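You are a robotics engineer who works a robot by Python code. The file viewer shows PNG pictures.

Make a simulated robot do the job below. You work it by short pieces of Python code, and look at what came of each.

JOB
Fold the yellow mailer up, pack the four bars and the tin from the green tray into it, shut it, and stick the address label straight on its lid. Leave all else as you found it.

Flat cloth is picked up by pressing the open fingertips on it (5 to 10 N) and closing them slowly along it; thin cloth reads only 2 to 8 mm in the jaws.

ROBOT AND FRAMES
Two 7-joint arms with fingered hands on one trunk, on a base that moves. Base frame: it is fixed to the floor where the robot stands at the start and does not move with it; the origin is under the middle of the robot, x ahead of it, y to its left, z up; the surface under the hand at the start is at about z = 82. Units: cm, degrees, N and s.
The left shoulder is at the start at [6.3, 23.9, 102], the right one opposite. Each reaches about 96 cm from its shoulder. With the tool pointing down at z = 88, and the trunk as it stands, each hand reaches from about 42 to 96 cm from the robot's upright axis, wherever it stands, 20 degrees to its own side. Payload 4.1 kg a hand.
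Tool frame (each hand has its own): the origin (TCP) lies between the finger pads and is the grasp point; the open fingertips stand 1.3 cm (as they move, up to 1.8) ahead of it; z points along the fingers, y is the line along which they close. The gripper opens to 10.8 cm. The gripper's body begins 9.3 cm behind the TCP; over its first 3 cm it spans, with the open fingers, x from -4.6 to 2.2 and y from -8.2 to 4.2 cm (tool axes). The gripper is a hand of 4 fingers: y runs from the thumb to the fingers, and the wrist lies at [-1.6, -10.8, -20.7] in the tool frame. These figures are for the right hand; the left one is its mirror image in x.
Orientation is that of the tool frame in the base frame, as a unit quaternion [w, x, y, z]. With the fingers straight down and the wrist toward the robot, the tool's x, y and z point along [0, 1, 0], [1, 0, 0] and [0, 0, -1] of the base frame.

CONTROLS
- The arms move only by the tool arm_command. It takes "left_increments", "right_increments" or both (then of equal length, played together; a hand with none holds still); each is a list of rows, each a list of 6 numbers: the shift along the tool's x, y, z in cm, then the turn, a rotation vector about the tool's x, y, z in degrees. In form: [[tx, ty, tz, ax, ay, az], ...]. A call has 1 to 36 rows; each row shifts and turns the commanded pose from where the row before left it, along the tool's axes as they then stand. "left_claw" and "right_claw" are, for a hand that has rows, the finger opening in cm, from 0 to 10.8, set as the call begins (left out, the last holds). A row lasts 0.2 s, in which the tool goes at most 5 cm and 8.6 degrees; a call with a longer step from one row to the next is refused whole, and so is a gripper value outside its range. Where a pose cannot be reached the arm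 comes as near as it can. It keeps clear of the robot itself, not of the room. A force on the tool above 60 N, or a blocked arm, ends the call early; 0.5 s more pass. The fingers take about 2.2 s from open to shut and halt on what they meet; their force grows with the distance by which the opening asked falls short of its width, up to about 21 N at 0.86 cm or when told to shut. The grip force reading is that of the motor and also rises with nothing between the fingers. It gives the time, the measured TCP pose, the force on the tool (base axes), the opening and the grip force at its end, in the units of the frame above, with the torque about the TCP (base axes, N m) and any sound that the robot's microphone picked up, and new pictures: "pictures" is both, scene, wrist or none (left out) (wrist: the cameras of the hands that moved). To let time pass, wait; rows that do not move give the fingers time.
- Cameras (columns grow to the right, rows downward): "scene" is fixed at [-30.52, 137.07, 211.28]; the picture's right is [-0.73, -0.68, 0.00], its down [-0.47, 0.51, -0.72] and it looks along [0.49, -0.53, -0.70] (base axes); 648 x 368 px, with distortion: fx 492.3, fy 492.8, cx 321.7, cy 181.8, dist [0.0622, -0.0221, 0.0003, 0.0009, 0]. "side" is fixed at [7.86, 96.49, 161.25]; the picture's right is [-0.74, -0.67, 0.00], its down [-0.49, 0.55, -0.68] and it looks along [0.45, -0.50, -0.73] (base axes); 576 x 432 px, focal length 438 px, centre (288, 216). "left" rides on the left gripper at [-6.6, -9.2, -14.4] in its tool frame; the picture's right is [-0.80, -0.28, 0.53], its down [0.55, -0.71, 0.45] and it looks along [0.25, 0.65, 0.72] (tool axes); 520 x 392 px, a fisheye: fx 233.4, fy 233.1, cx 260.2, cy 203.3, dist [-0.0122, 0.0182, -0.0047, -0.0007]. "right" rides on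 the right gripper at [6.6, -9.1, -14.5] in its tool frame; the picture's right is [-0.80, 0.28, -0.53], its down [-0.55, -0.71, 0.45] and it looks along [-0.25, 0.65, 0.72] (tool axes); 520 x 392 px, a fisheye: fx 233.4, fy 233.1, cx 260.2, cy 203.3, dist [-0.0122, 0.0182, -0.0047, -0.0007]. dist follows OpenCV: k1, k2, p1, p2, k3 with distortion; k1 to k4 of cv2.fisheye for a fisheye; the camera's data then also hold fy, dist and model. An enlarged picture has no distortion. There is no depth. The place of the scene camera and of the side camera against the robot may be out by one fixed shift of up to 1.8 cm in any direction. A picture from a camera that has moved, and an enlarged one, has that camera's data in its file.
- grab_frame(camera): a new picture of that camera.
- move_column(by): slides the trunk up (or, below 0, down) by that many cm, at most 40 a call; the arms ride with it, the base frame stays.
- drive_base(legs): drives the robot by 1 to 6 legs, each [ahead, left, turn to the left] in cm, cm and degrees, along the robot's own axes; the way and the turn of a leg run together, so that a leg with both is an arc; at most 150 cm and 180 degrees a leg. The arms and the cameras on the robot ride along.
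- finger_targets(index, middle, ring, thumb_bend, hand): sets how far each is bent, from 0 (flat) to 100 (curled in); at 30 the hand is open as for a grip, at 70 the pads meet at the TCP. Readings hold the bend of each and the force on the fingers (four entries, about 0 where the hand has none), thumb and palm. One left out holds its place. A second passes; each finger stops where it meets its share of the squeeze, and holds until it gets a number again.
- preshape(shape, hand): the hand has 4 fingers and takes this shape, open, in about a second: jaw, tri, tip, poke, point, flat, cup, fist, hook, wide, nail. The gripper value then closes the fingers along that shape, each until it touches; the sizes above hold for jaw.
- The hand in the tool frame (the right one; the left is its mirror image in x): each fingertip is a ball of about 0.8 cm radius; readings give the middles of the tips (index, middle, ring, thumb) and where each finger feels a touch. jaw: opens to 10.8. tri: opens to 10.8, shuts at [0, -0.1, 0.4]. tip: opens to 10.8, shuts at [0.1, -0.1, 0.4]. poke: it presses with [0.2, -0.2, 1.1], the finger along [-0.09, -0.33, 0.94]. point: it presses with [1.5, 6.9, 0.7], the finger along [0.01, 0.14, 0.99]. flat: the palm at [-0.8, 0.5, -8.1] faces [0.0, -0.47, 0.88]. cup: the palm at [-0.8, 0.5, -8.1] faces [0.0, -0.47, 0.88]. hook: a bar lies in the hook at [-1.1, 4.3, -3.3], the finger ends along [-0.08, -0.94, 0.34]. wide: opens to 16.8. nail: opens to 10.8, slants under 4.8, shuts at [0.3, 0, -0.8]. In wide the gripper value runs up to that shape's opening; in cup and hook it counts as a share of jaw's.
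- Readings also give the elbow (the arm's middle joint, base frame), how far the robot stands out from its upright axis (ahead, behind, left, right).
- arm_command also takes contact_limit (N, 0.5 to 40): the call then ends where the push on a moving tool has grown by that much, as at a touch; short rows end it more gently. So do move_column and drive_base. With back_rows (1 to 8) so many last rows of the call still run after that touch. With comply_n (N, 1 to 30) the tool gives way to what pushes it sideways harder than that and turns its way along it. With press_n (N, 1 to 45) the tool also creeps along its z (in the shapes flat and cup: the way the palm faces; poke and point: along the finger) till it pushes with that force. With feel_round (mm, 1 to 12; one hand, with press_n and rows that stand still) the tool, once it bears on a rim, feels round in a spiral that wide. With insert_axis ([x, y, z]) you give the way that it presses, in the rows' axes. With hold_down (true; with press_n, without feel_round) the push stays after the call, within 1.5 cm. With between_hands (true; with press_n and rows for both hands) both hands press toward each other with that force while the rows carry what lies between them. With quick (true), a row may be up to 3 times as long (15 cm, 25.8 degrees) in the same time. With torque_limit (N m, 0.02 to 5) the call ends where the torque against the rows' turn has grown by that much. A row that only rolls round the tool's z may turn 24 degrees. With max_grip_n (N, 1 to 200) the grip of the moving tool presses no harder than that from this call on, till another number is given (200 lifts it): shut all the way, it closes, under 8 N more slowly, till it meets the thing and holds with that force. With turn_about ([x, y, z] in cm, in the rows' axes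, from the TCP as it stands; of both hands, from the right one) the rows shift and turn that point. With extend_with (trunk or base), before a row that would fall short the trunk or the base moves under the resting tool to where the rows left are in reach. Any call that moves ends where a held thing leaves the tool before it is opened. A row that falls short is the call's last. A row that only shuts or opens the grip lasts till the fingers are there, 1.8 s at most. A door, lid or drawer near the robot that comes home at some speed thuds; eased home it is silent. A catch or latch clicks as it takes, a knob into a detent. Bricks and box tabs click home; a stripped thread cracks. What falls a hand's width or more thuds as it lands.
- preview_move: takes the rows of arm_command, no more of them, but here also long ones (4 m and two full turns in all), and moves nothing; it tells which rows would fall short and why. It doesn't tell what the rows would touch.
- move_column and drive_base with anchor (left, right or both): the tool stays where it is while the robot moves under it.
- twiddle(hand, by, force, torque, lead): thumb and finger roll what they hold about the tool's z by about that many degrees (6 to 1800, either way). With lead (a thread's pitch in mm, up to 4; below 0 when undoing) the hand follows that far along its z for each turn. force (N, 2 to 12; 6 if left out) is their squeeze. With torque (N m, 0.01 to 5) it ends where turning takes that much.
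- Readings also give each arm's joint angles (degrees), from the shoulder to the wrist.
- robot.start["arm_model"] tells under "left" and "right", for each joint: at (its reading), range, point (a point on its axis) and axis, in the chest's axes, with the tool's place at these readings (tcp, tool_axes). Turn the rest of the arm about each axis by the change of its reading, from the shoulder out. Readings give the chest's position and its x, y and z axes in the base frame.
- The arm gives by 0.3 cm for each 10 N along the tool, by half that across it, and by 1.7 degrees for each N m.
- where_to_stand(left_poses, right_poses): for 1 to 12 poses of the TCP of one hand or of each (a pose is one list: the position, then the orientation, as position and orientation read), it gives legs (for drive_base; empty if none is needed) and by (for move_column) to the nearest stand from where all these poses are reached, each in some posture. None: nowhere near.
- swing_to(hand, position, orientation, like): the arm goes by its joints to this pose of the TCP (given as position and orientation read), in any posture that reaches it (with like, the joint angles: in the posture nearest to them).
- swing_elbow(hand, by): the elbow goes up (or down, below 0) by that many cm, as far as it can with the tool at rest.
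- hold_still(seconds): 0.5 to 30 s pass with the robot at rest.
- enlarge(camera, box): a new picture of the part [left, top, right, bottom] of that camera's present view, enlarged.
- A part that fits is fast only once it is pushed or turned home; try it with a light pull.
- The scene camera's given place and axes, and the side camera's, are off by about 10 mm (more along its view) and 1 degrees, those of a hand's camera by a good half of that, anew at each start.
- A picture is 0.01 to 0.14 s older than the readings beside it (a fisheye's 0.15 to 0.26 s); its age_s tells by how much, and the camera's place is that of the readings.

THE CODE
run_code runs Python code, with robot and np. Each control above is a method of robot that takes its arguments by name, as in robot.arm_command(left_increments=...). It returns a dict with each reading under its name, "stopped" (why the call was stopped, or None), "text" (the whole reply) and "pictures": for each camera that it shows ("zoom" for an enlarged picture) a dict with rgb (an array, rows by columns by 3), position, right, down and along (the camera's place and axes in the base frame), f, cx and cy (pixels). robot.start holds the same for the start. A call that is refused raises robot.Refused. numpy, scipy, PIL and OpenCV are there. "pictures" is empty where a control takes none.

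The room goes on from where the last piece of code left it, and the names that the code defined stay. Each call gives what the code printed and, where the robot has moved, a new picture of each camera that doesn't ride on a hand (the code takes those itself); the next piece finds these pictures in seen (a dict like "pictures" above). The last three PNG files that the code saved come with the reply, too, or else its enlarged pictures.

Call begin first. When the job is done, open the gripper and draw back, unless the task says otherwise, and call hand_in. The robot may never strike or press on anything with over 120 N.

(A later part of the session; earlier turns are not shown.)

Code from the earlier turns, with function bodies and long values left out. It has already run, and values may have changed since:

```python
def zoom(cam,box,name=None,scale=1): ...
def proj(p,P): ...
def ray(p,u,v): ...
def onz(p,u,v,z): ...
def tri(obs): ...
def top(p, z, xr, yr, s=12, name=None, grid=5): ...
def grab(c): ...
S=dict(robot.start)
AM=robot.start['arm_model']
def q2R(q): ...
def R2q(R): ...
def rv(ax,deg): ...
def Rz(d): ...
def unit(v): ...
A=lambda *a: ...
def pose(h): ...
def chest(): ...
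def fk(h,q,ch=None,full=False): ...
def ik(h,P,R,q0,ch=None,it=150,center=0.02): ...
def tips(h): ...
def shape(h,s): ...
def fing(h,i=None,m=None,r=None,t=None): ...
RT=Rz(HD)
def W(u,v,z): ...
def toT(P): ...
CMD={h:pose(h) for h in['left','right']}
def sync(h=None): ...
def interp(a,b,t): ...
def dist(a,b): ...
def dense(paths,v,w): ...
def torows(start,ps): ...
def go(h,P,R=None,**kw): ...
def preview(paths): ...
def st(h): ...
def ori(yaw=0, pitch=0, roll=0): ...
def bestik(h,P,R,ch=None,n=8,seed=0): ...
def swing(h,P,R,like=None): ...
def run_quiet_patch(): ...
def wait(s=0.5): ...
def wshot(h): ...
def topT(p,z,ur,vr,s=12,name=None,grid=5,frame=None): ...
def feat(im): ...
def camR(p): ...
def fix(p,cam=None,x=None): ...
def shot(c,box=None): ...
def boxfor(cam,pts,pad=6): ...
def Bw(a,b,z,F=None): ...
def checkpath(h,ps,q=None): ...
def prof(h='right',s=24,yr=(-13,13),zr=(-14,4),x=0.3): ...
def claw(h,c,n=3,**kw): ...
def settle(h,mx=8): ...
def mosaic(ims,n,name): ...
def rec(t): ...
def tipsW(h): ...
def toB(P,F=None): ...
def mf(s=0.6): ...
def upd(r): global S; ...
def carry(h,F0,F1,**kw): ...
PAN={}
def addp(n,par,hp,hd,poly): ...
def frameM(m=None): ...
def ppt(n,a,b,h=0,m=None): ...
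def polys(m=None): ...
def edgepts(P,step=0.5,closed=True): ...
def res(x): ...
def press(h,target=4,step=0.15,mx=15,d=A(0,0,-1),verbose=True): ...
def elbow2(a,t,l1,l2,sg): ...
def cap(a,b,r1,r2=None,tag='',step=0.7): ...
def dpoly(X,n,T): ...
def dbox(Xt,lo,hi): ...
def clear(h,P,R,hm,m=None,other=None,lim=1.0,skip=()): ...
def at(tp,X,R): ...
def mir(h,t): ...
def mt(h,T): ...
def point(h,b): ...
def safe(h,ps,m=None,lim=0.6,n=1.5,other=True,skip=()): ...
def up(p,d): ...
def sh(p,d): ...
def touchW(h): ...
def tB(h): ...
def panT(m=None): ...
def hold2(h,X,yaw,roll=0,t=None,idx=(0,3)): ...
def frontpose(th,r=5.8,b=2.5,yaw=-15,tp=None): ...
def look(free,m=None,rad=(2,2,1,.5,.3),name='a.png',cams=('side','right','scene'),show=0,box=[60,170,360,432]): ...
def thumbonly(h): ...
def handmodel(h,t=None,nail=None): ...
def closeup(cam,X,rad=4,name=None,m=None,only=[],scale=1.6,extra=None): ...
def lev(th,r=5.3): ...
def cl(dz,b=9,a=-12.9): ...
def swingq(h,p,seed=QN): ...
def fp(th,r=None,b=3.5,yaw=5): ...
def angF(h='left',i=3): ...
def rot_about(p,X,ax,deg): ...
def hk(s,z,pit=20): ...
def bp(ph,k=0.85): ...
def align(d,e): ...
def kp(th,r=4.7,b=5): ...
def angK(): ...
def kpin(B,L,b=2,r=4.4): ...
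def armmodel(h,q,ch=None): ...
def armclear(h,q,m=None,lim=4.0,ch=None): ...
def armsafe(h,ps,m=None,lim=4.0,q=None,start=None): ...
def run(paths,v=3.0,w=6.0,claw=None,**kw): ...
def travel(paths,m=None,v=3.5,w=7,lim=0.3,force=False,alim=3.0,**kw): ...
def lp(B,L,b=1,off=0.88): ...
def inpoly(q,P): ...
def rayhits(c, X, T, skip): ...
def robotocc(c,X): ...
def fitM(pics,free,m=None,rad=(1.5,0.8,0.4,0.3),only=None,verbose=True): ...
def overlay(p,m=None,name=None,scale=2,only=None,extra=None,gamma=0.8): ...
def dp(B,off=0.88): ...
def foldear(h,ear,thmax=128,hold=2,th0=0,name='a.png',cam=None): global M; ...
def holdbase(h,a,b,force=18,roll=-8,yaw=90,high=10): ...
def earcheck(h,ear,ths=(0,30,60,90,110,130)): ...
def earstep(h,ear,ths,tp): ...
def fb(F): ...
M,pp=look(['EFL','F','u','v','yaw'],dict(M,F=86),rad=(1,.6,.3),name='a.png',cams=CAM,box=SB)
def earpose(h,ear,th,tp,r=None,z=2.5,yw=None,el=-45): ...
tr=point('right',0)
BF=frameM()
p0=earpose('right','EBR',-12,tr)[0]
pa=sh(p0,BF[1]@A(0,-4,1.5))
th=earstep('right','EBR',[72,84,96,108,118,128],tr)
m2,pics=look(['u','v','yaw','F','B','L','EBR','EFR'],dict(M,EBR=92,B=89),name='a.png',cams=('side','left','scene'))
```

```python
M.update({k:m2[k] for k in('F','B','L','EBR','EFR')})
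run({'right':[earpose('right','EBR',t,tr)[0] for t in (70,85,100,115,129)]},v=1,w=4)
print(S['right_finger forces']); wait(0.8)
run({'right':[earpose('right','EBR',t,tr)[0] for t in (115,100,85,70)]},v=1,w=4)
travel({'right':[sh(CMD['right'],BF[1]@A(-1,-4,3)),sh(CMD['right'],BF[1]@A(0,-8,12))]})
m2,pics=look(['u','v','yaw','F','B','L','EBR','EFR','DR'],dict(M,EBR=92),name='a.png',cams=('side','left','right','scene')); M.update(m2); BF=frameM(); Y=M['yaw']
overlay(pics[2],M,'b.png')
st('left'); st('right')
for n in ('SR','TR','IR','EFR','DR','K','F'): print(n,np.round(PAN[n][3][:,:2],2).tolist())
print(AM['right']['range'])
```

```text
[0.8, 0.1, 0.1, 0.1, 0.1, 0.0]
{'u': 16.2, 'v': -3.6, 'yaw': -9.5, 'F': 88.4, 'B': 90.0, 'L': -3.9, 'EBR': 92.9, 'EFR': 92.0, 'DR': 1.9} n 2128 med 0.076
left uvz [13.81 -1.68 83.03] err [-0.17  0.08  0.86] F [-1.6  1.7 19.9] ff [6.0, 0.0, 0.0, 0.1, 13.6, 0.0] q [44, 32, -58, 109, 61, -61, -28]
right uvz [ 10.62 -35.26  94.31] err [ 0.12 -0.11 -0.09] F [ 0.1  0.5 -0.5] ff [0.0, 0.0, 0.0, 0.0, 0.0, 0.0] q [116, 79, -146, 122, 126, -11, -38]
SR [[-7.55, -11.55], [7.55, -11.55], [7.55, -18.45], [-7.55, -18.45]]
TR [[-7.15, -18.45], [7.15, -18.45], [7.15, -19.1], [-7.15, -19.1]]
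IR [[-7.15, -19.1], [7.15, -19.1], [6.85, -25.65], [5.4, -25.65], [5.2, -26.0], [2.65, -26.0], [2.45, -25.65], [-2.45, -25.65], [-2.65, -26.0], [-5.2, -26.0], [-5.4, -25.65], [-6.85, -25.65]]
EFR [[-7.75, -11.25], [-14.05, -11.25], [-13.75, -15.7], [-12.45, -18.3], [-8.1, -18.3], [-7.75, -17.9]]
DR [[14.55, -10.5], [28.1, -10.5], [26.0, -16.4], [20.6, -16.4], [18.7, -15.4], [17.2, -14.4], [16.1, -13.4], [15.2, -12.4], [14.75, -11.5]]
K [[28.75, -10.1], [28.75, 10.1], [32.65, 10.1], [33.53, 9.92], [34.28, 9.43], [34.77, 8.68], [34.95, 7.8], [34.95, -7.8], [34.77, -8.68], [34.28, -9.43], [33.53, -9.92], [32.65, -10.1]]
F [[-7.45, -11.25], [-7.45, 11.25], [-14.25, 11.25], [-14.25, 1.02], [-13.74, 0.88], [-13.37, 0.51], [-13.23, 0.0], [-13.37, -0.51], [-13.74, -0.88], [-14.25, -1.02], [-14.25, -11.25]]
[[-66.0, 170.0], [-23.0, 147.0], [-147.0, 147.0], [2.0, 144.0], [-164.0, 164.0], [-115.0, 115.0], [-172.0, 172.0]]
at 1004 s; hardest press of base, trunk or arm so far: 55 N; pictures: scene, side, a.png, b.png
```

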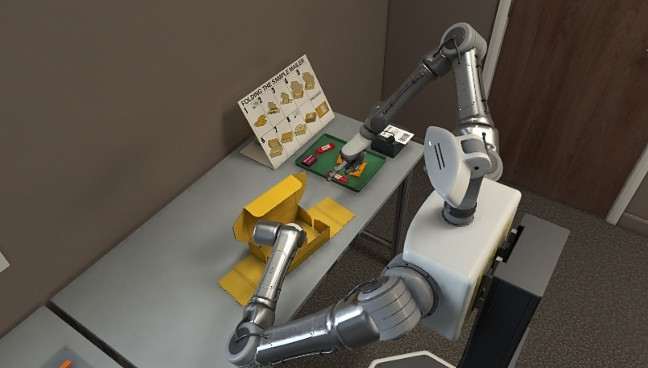

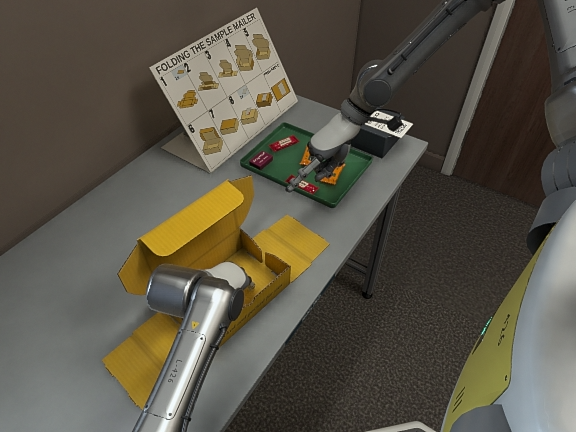

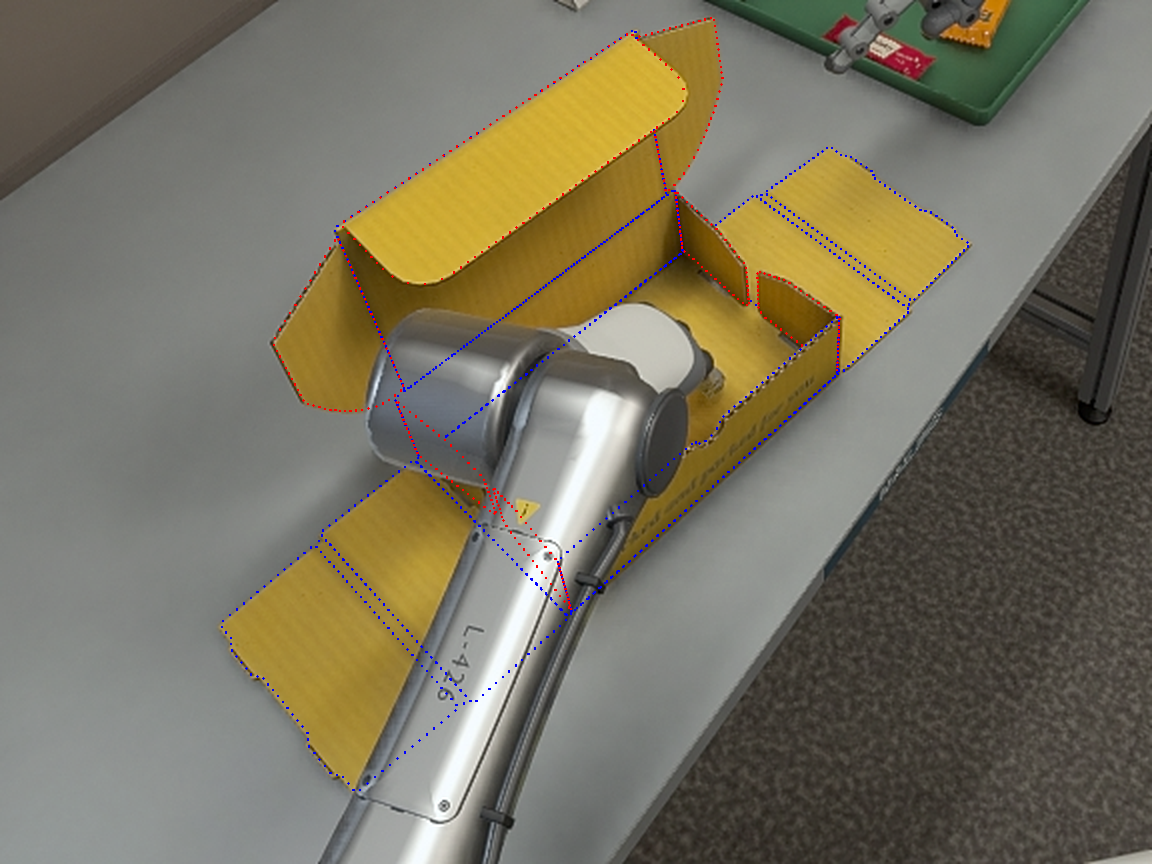

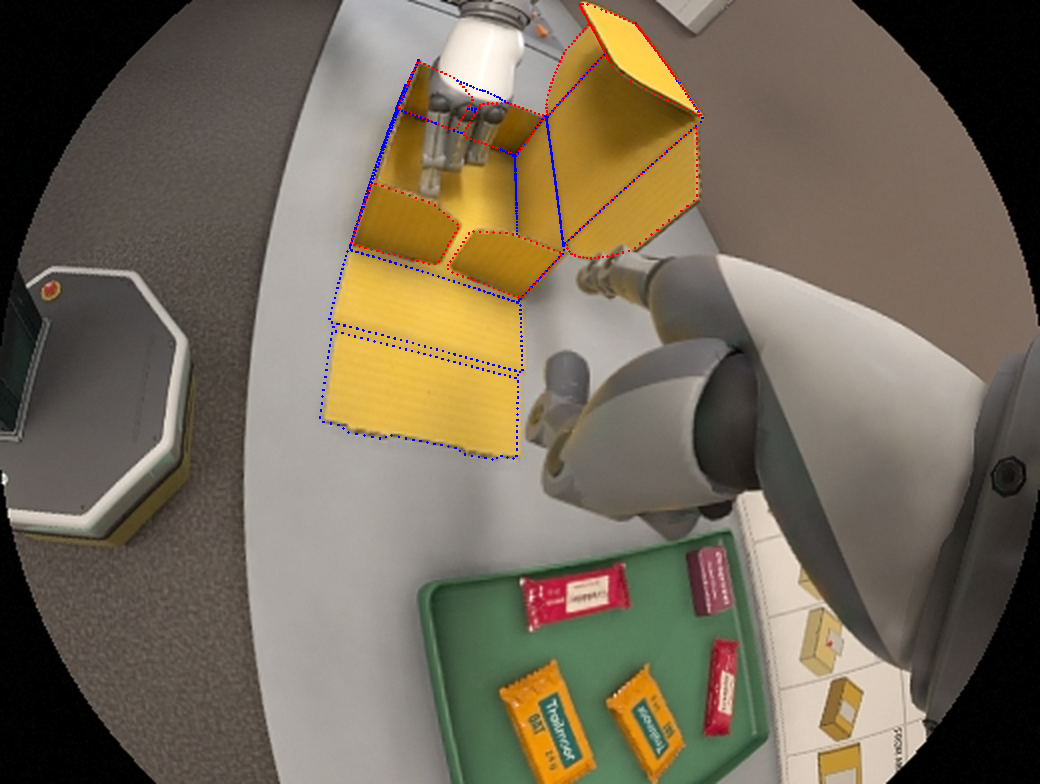

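```python
go('left',CMD['left'][0]+A(0,0,0.4),v=0.3); print(S['left_finger forces'])
p1=sh(CMD['left'],RT@A(0.5,7,0))
run({'left':[p1]},v=0.5); st('left')
go('left',CMD['left'][0]+A(0,0,2.0),v=0.5); sync('left')
m2,pics=look(['u','v','yaw'],dict(M,u=M['u']+0.5,v=M['v']+6.8),name='a.png',cams=('side','left','right','scene')); M.update(m2); BF=frameM(); Y=M['yaw']
pl0=CMD['left']
travel({'left':[sh(pl0,BF[1]@A(-0.7,0,6)),sh(pl0,BF[1]@A(-2.5,1,12)),sh(pl0,BF[1]@A(-6,6,15))]})
st('left')
```

```text
[3.2, 0.1, 0.0, 0.0, 7.7, 0.1]
left uvz [14.42  5.27 83.11] err [-0.07  0.03  0.54] F [-0.6 -3.3 11.8] ff [1.7, 0.0, 0.0, 0.0, 9.8, 0.1] q [41, 41, -55, 112, 68, -60, -34]
{'u': 16.4, 'v': 0.3, 'yaw': -9.8} n 2163 med 0.103
NOT CLEAR left {'EFL:thb': -0.4, 'EFL:thbtip': -0.9} {}
Traceback (most recent call last):
  File "code100", line 7, in <module>
    travel({'left':[sh(pl0,BF[1]@A(-0.7,0,6)),sh(pl0,BF[1]@A(-2.5,1,12)),sh(pl0,BF[1]@A(-6,6,15))]})
    ~~~~~~^^^^^^^^^^^^^^^^^^^^^^^^^^^^^^^^^^^^^^^^^^^^^^^^^^^^^^^^^^^^^^^^^^^^^^^^^^^^^^^^^^^^^^^^^^
  File "code65", line 49, in travel
    if not force or any(k.split(':')[0] in OBS for k in s2): raise RuntimeError('not clear')
                                                             ^^^^^^^^^^^^^^^^^^^^^^^^^^^^^^^
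RuntimeError: not clear
at 1010 s; hardest press of base, trunk or arm so far: 55 N; pictures: scene, side, a.png
```

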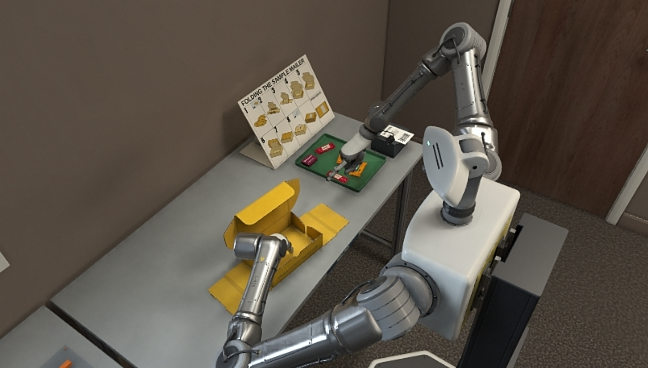

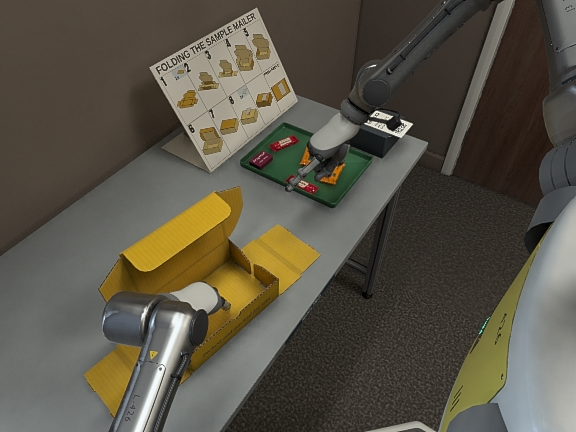

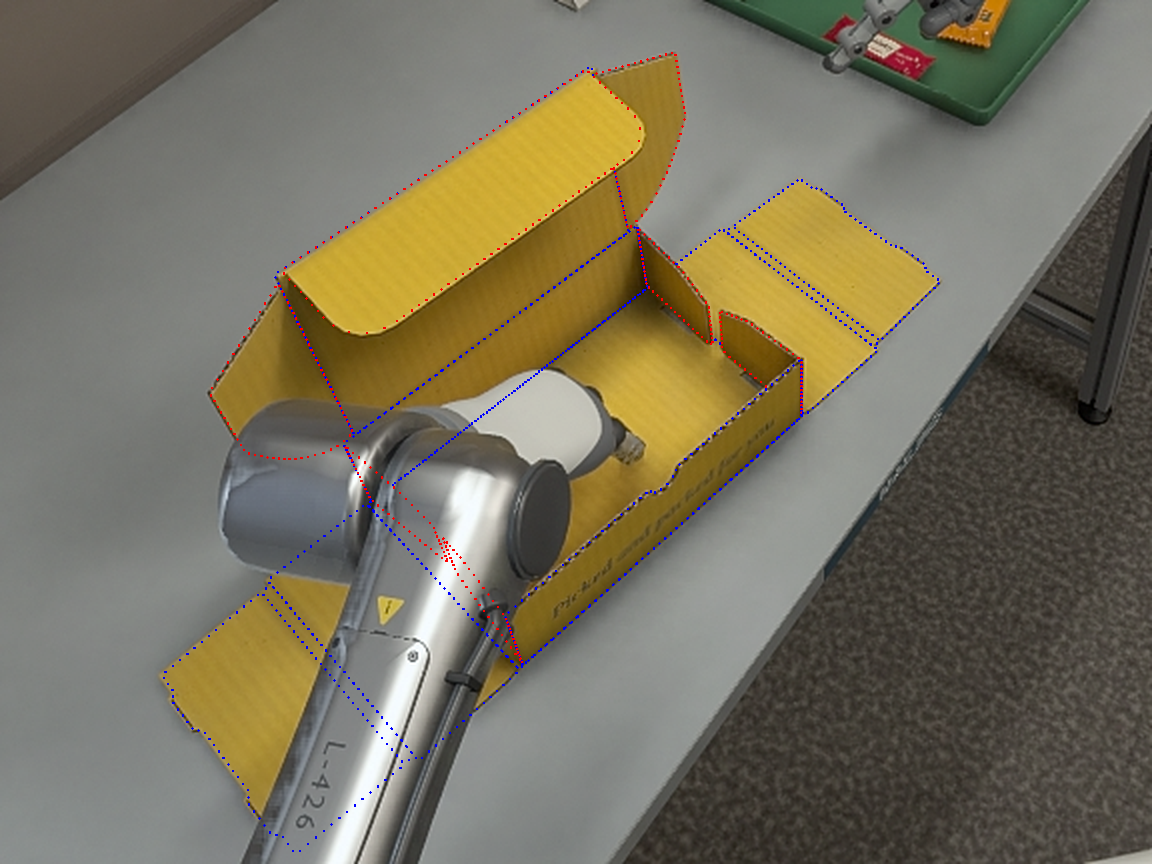

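```python
go('left',CMD['left'][0]+BF[1]@A(0,-3,0),v=1)
pl0=CMD['left']
travel({'left':[sh(pl0,BF[1]@A(-0.7,0,6)),sh(pl0,BF[1]@A(-2.5,1,12)),sh(pl0,BF[1]@A(-6,8,15))]})
r=upd(robot.drive_base(legs=[[-9,0,0]])); sync(); print(r['stopped'],S['robot x, y, heading'],toT(A(*S['robot x, y, heading'][:2],0)))
shape('left','jaw'); claw('left',5); settle('left')
m2,pics=look(['u','v','yaw','F','B','L','EFL','EBL','EFR','EBR'],name='a.png',cams=('side','left','right','scene')); M.update(m2); BF=frameM(); Y=M['yaw']
overlay(pics[1],M,'b.png')
st('left'); st('right'); print(tips('left'))
```

```text
None [-15.62, 63.0, 8.1] [-4.96162707e+01 -9.09709124e-03  0.00000000e+00]
{'u': 16.5, 'v': 0.3, 'yaw': -9.8, 'F': 89.3, 'B': 90.8, 'L': -4.4, 'EFL': 84.1, 'EBL': 95.6, 'EFR': 90.2, 'EBR': 92.4} n 1982 med 0.076
left uvz [ 0.52 11.39 99.52] err [-0.03 -0.01  0.04] F [ 0.5 -1.7 -0.1] ff [0.1, 0.1, 0.1, 0.0, 0.1, 0.0] q [46, 57, -41, 133, 84, -68, -24]
right uvz [  2.   -35.03  94.19] err [-0.02 -0.01  0.04] F [-0.6 -0.5  0.7] ff [0.0, 0.0, 0.0, 0.0, 0.1, 0.0] q [117, 79, -146, 122, 126, -11, -38]
[[-0.79  3.27  0.46]
 [ 0.99  3.28  0.43]
 [ 2.65  3.36 -0.01]
 [ 0.35 -3.29  0.29]]
at 1018 s; hardest press of base, trunk or arm so far: 55 N; pictures: scene, side, a.png, b.png
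```

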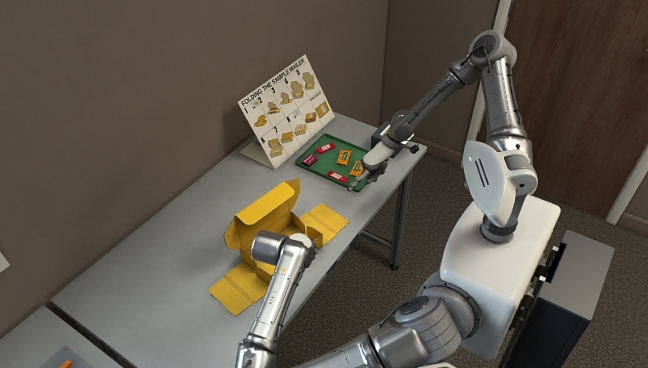

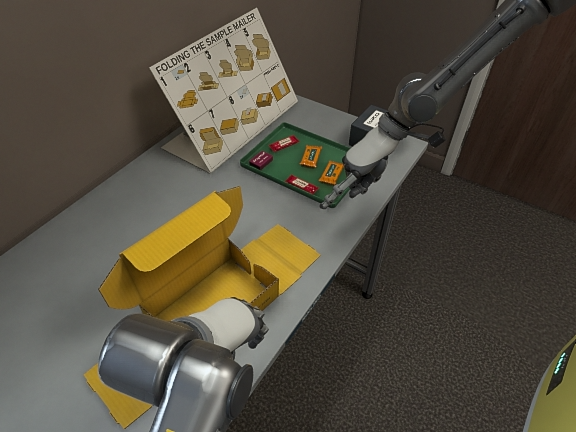

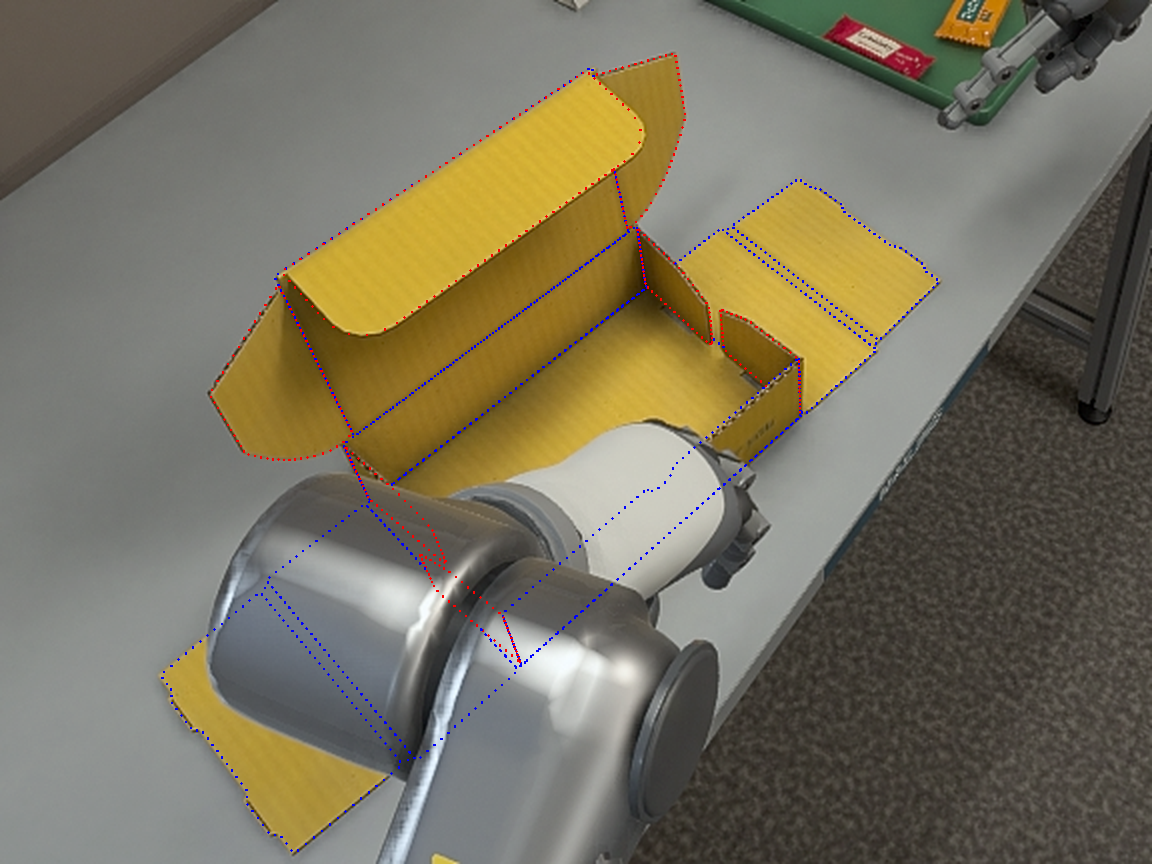

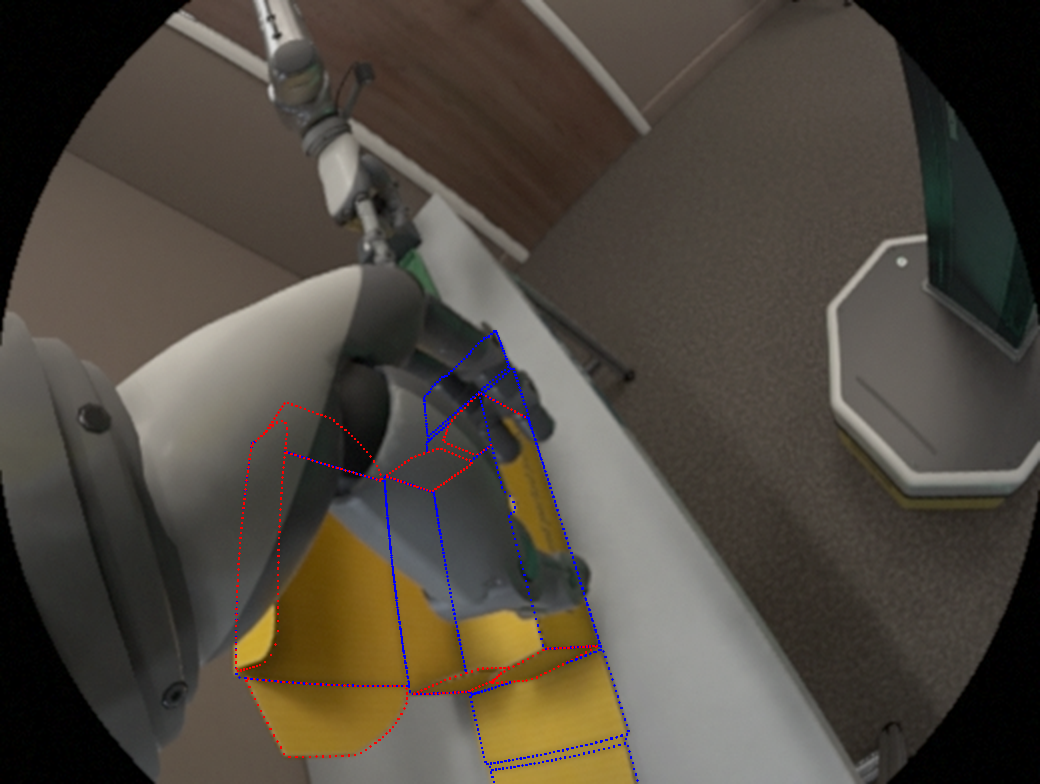

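```python
def pinchF(h,b,z=86.2,pitch=0,a=-7.42):
    return at(A(0,0,0.3),Bw(a,b,z),ori(Y,pitch))
pF=pinchF('left',5)
print(checkpath('left',[up(pF,12),pF]))
def sidepose(h,Sg,ph,r,a,tp,off=None,pitch=-4,yawo=0):
    s='R' if h=='right' else 'L'; sg=-1 if s=='R' else 1
    mm=dict(M,**{'S'+s:Sg,'T'+s:ph/2,'I'+s:ph/2})
    if off is None:
        rel=np.radians(max(0,41-pitch-Sg-ph)); off=0.88/np.cos(rel)+(6.9-r)*np.tan(rel)
    X=ppt('I'+s,a,sg*(19.1+r),-off,mm)
    return at(tp,X,ori(Y-sg*(90+yawo),pitch)),mm
tr=tips('right')[0]
for Sg,ph,r in [(13,0,5.3),(20,0,5.3),(30,0,5.2),(45,0,5),(60,0,5),(75,0,5),(88,0,5),(90,30,5),(90,60,5),(90,90,5),(88,110,5)]:
    (P,R),mm=sidepose('right',Sg,ph,r,-3.5,tr)
    print(Sg,ph,np.round(toB(P+R@tr),1),clear('right',P,R,handmodel('right'),mm,(pF,handmodel('left')),0.8),checkpath('right',[(P,R)],[70,70,-100,115,80,-25,-20]))
```

```text
[([54, 39, -57, 124, 34, -93, 71], np.float64(0.0), np.float64(0.0), 20, [-10.0, 41.0, 109.0]), ([47, 38, -67, 115, 22, -80, 73], np.float64(0.0), np.float64(0.0), 29, [-13.0, 41.0, 104.0])]
13 0 [ -3.5 -24.5  83. ] {'table:idxtip': 0.2, 'IR:idx': -0.4, 'IR:idxtip': 0.1} [([57, 70, -79, 96, 113, -44, -59], np.float64(0.0), np.float64(0.0), 48, [-19.0, -55.0, 120.0])]
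20 0 [ -3.5 -24.2  84.9] {'IR:idx': -0.4, 'IR:idxtip': -0.1} [([59, 71, -79, 98, 113, -44, -57], np.float64(0.0), np.float64(0.0), 46, [-19.0, -55.0, 121.0])]
30 0 [ -3.5 -23.3  87.3] {'IR:idx': -0.3, 'IR:idxtip': -0.2} [([62, 72, -80, 101, 113, -45, -54], np.float64(0.0), np.float64(0.0), 43, [-19.0, -55.0, 122.0])]
45 0 [ -3.5 -21.   90.4] {'IR:idx': -0.3, 'IR:idxtip': -0.3} [([65, 73, -81, 104, 112, -45, -49], np.float64(0.0), np.float64(0.0), 40, [-19.0, -55.0, 124.0])]
60 0 [ -3.5 -18.6  92.6] {'IR:idx': 0.2, 'IR:idxtip': 0.0} [([69, 72, -81, 106, 111, -45, -45], np.float64(0.0), np.float64(0.0), 38, [-18.0, -54.0, 125.0])]
75 0 [ -3.5 -15.6  94. ] {'IR:idx': 0.6, 'IR:idxtip': 0.0} [([71, 70, -82, 107, 109, -45, -39], np.float64(0.0), np.float64(0.0), 37, [-16.0, -53.0, 126.0])]
88 0 [ -3.5 -12.9  94.6] {'IR:idxtip': 0.0} [([73, 68, -83, 108, 107, -45, -35], np.float64(0.0), np.float64(0.0), 36, [-15.0, -52.0, 126.0])]
90 30 [-3.5 -9.6 94.4] {'IR:idxtip': 0.0} [([74, 64, -83, 108, 104, -44, -30], np.float64(0.0), np.float64(0.0), 36, [-13.0, -50.0, 125.0])]
90 60 [-3.5 -7.3 92.9] {'IR:idxtip': 0.0} [([74, 61, -84, 106, 101, -42, -28], np.float64(0.0), np.float64(0.0), 38, [-12.0, -49.0, 124.0])]
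90 90 [-3.5 -6.1 90.4] {'IR:idxtip': 0.0} [([72, 58, -85, 105, 98, -41, -27], np.float64(0.0), np.float64(0.0), 39, [-11.0, -48.0, 122.0])]
88 110 [-3.5 -6.2 88.7] {'SR:thbtip': 0.5, 'TR:thbtip': 0.5, 'IR:idxtip': 0.0} [([71, 57, -86, 104, 97, -40, -27], np.float64(0.0), np.float64(0.0), 40, [-11.0, -48.0, 121.0])]
at 1018 s; hardest press of base, trunk or arm so far: 55 N; pictures: none, as the robot has not moved
```

```python
pF=pinchF('left',3.5)
travel({'left':[sh(up(pF,13),BF[1]@A(-3,3,0)),up(pF,8),pF]})
st('left')
claw('left',0,n=8,max_grip_n=20); settle('left'); st('left'); print(S['left_opening'],S['left_gripper_force'],tB('left'))
pS=sidepose('right',13,0,5.3,-4,tr)[0]
pS0=sh(pS,BF[1]@A(0,-3,10))
print(safe('right',[pS0]))
swingq('right',pS0,[60,72,-80,100,113,-45,-55])
m2,pics=look(['u','v','yaw','F','B','L'],name='a.png',cams=('side','left','right','scene')); M.update(m2); BF=frameM(); Y=M['yaw']
```

```text
left uvz [ 9.74  5.04 86.6 ] err [-0.05 -0.01  0.1 ] F [-0.7  0.6  0. ] ff [0.1, 0.0, 0.0, 0.0, 0.0, 0.0] q [40, 30, -58, 114, 17, -87, 64]
left uvz [ 9.77  5.04 86.59] err [-0.02 -0.    0.09] F [ 0.5 -0.3  0.3] ff [11.1, 3.3, 4.2, 0.0, 18.3, 0.0] q [40, 30, -58, 114, 17, -86, 64]
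0.0 19.8 [[-7.49, 2.49, 86.09], [-7.51, 4.36, 86.35], [-7.67, 6.15, 86.6], [-7.85, 3.4, 86.34]]
{}
swing right [ 48.  77. -55. 103. 110. -59. -53.] 0.0 41
right uvz [  7.39 -36.68  91.23] err [0. 0. 0.] F [-0.4  0.2 -0.5] ff [0.0, 0.0, 0.1, 0.0, 0.0, 0.1] q [46, 77, -53, 104, 110, -60, -53]
{'u': 16.3, 'v': 0.4, 'yaw': -8.1, 'F': 91.9, 'B': 92.1, 'L': -4.0} n 2213 med 0.091
at 1032 s; hardest press of base, trunk or arm so far: 55 N; pictures: scene, side, a.png
```

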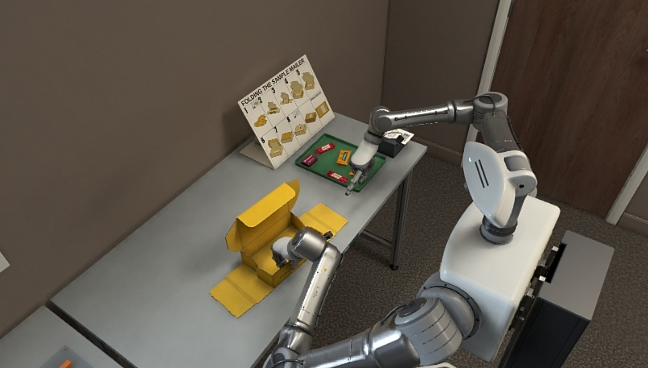

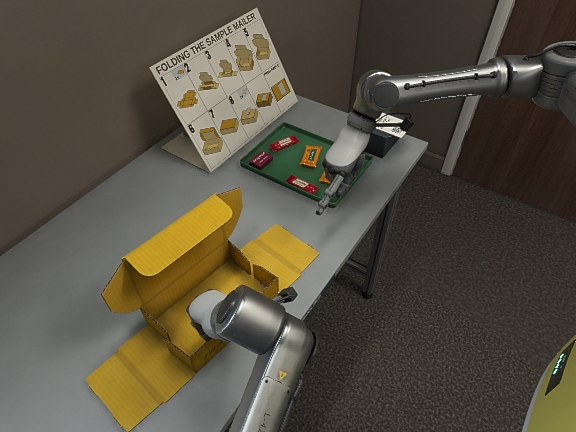

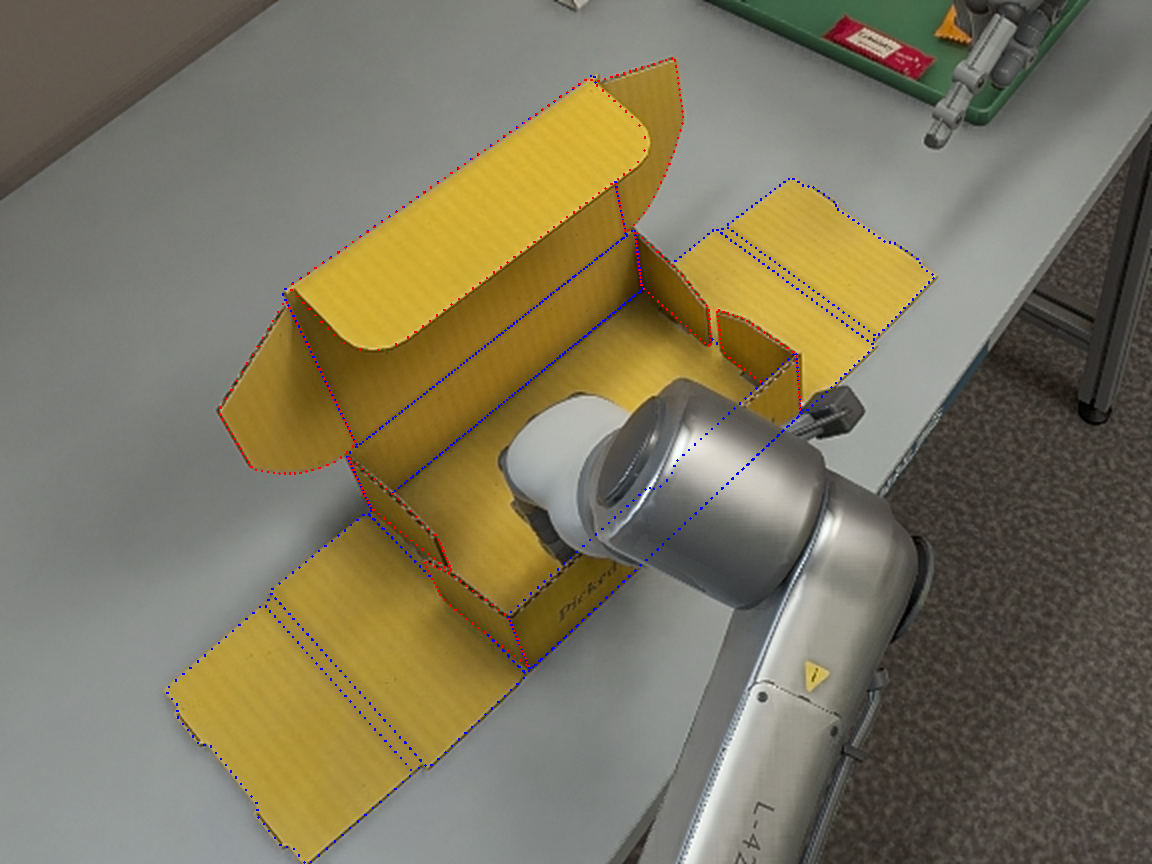

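```python
pF=CMD['left']
XB=Bw(7.45,0,82.05); axB=BF[1][:,1]; dV=RT@A(0,4,0)
pF2=sh(pF,dV); XB2=XB+dV
run({'left':[up(pF,0.15),up(pF2,0.15)]},v=0.6)
tilt=lambda t: rot_about(pF2,XB2,axB,t)
print(preview({'left':[tilt(10),tilt(20)]}), armsafe('left',[tilt(10),tilt(20)],False))
run({'left':[tilt(t) for t in (5,10,15,20)]},v=0.7,w=2.5); st('left')
c=toT(XB2-rv(axB,20)@BF[1][:,0]*7.45)
Mt=dict(M,u=c[0],v=c[1],ty=20,dz=7.45*np.sin(np.radians(20)))
m2,pics=look(['u','v','yaw','ty','tx','dz','F','B'],Mt,name='a.png',cams=('side','left','right','scene'))
overlay(pics[2],m2,'b.png')
```

```text
every row is in reach
left fingertips at the last pose, as now bent (base frame): [[44.4, 79.2, 90.7], [44.7, 81.2, 90.7], [44.7, 83.0, 91.0], [43.2, 80.2, 91.2]] {}
left uvz [12.16  8.78 91.06] err [-0.    0.08 -0.14] F [0.6 0.3 0.7] ff [11.9, 1.3, 4.0, 0.0, 17.1, 0.0] q [50, 32, -49, 105, 47, -97, 56]
{'u': 16.8, 'v': 4.4, 'yaw': -8.9, 'ty': 18.0, 'tx': 0.0, 'dz': 2.5, 'F': 92.3, 'B': 91.9} n 1932 med 0.065
at 1036 s; hardest press of base, trunk or arm so far: 55 N; pictures: scene, side, a.png, b.png
```

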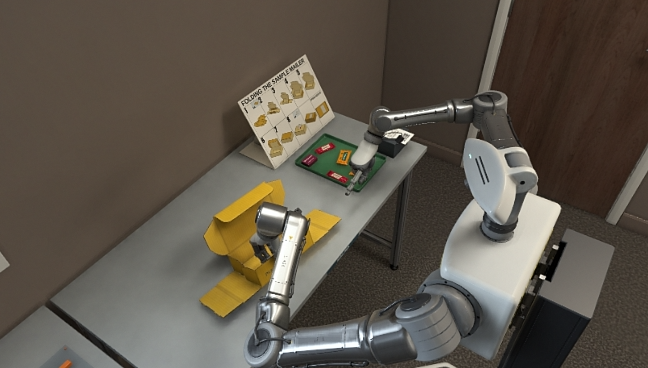

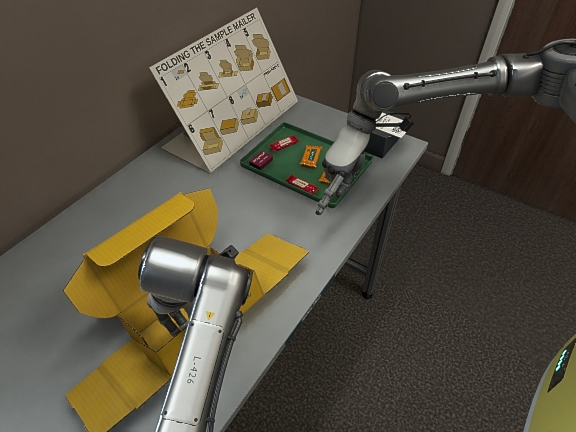

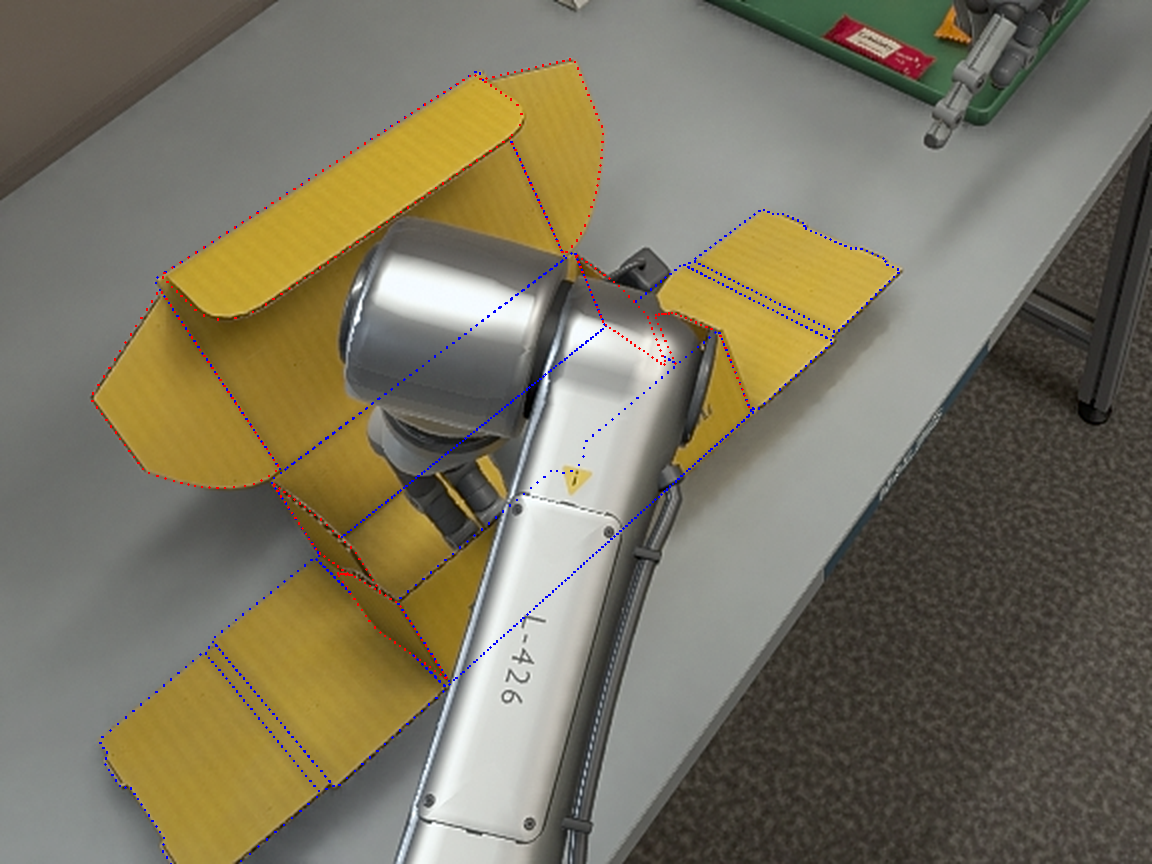

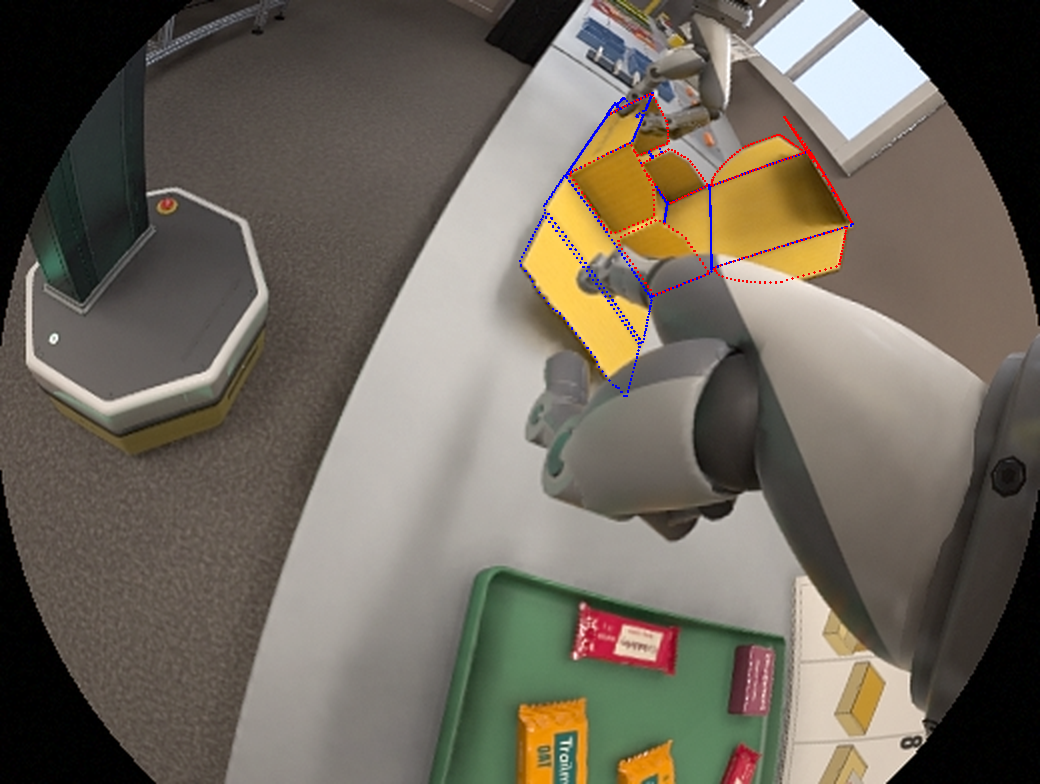

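```python
Mt=m2
M.update(u=16.4,v=4.4,yaw=-8.8); BF=frameM(); Y=M['yaw']
pI=at(tr,Bw(-4.3,-24.3,83.05),ori(Y+90,-4))
print(clear('right',*pI,handmodel('right'),Mt,None,0.8))
travel({'right':[sh(pI,BF[1]@A(0,-4,4)),sh(pI,BF[1]@A(0,-3,0.2))]},m=Mt,lim=0.1)
run({'right':[pI]},v=0.5); st('right')
p,_=closeup('right',Bw(-4,-24,84),6,'a.png',Mt,only=None)
run({'left':[tilt(t) for t in (15,10,5,1,0)]},v=0.6,w=2); st('left'); st('right'); print(tB('right'))
m2,pics=look(['u','v','yaw','SR','tx'],dict(M,SR=15),name='b.png',cams=('side','left','right','scene'))
```

```text
{'table:idxtip': 0.2, 'IR:idx': -0.4, 'IR:idxtip': 0.8}
right uvz [  8.13 -29.87  81.01] err [-0.01 -0.26 -0.11] F [ 0.1 -0.  -0.5] ff [0.0, 0.1, 0.0, 0.0, 0.1, 0.0] q [44, 64, -60, 100, 96, -53, -48]
left uvz [ 9.88  9.02 86.69] err [ 0.09 -0.03  0.19] F [-0.8 -0.8  1.9] ff [12.9, 1.4, 3.0, 0.1, 17.1, 0.1] q [37, 35, -56, 116, 18, -84, 62]
right uvz [  8.14 -29.89  81.03] err [ 0.   -0.27 -0.09] F [0.2 0.2 0.8] ff [0.9, 0.0, 0.1, 0.1, 0.0, 0.0] q [44, 64, -60, 100, 96, -53, -48]
[[-4.08, -24.96, 81.92], None, None, None]
{'u': 16.4, 'v': 4.8, 'yaw': -5.5, 'SR': 13.5, 'tx': -0.1} n 2116 med 0.073
at 1042 s; hardest press of base, trunk or arm so far: 55 N; pictures: scene, side, a.png, b.png
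```

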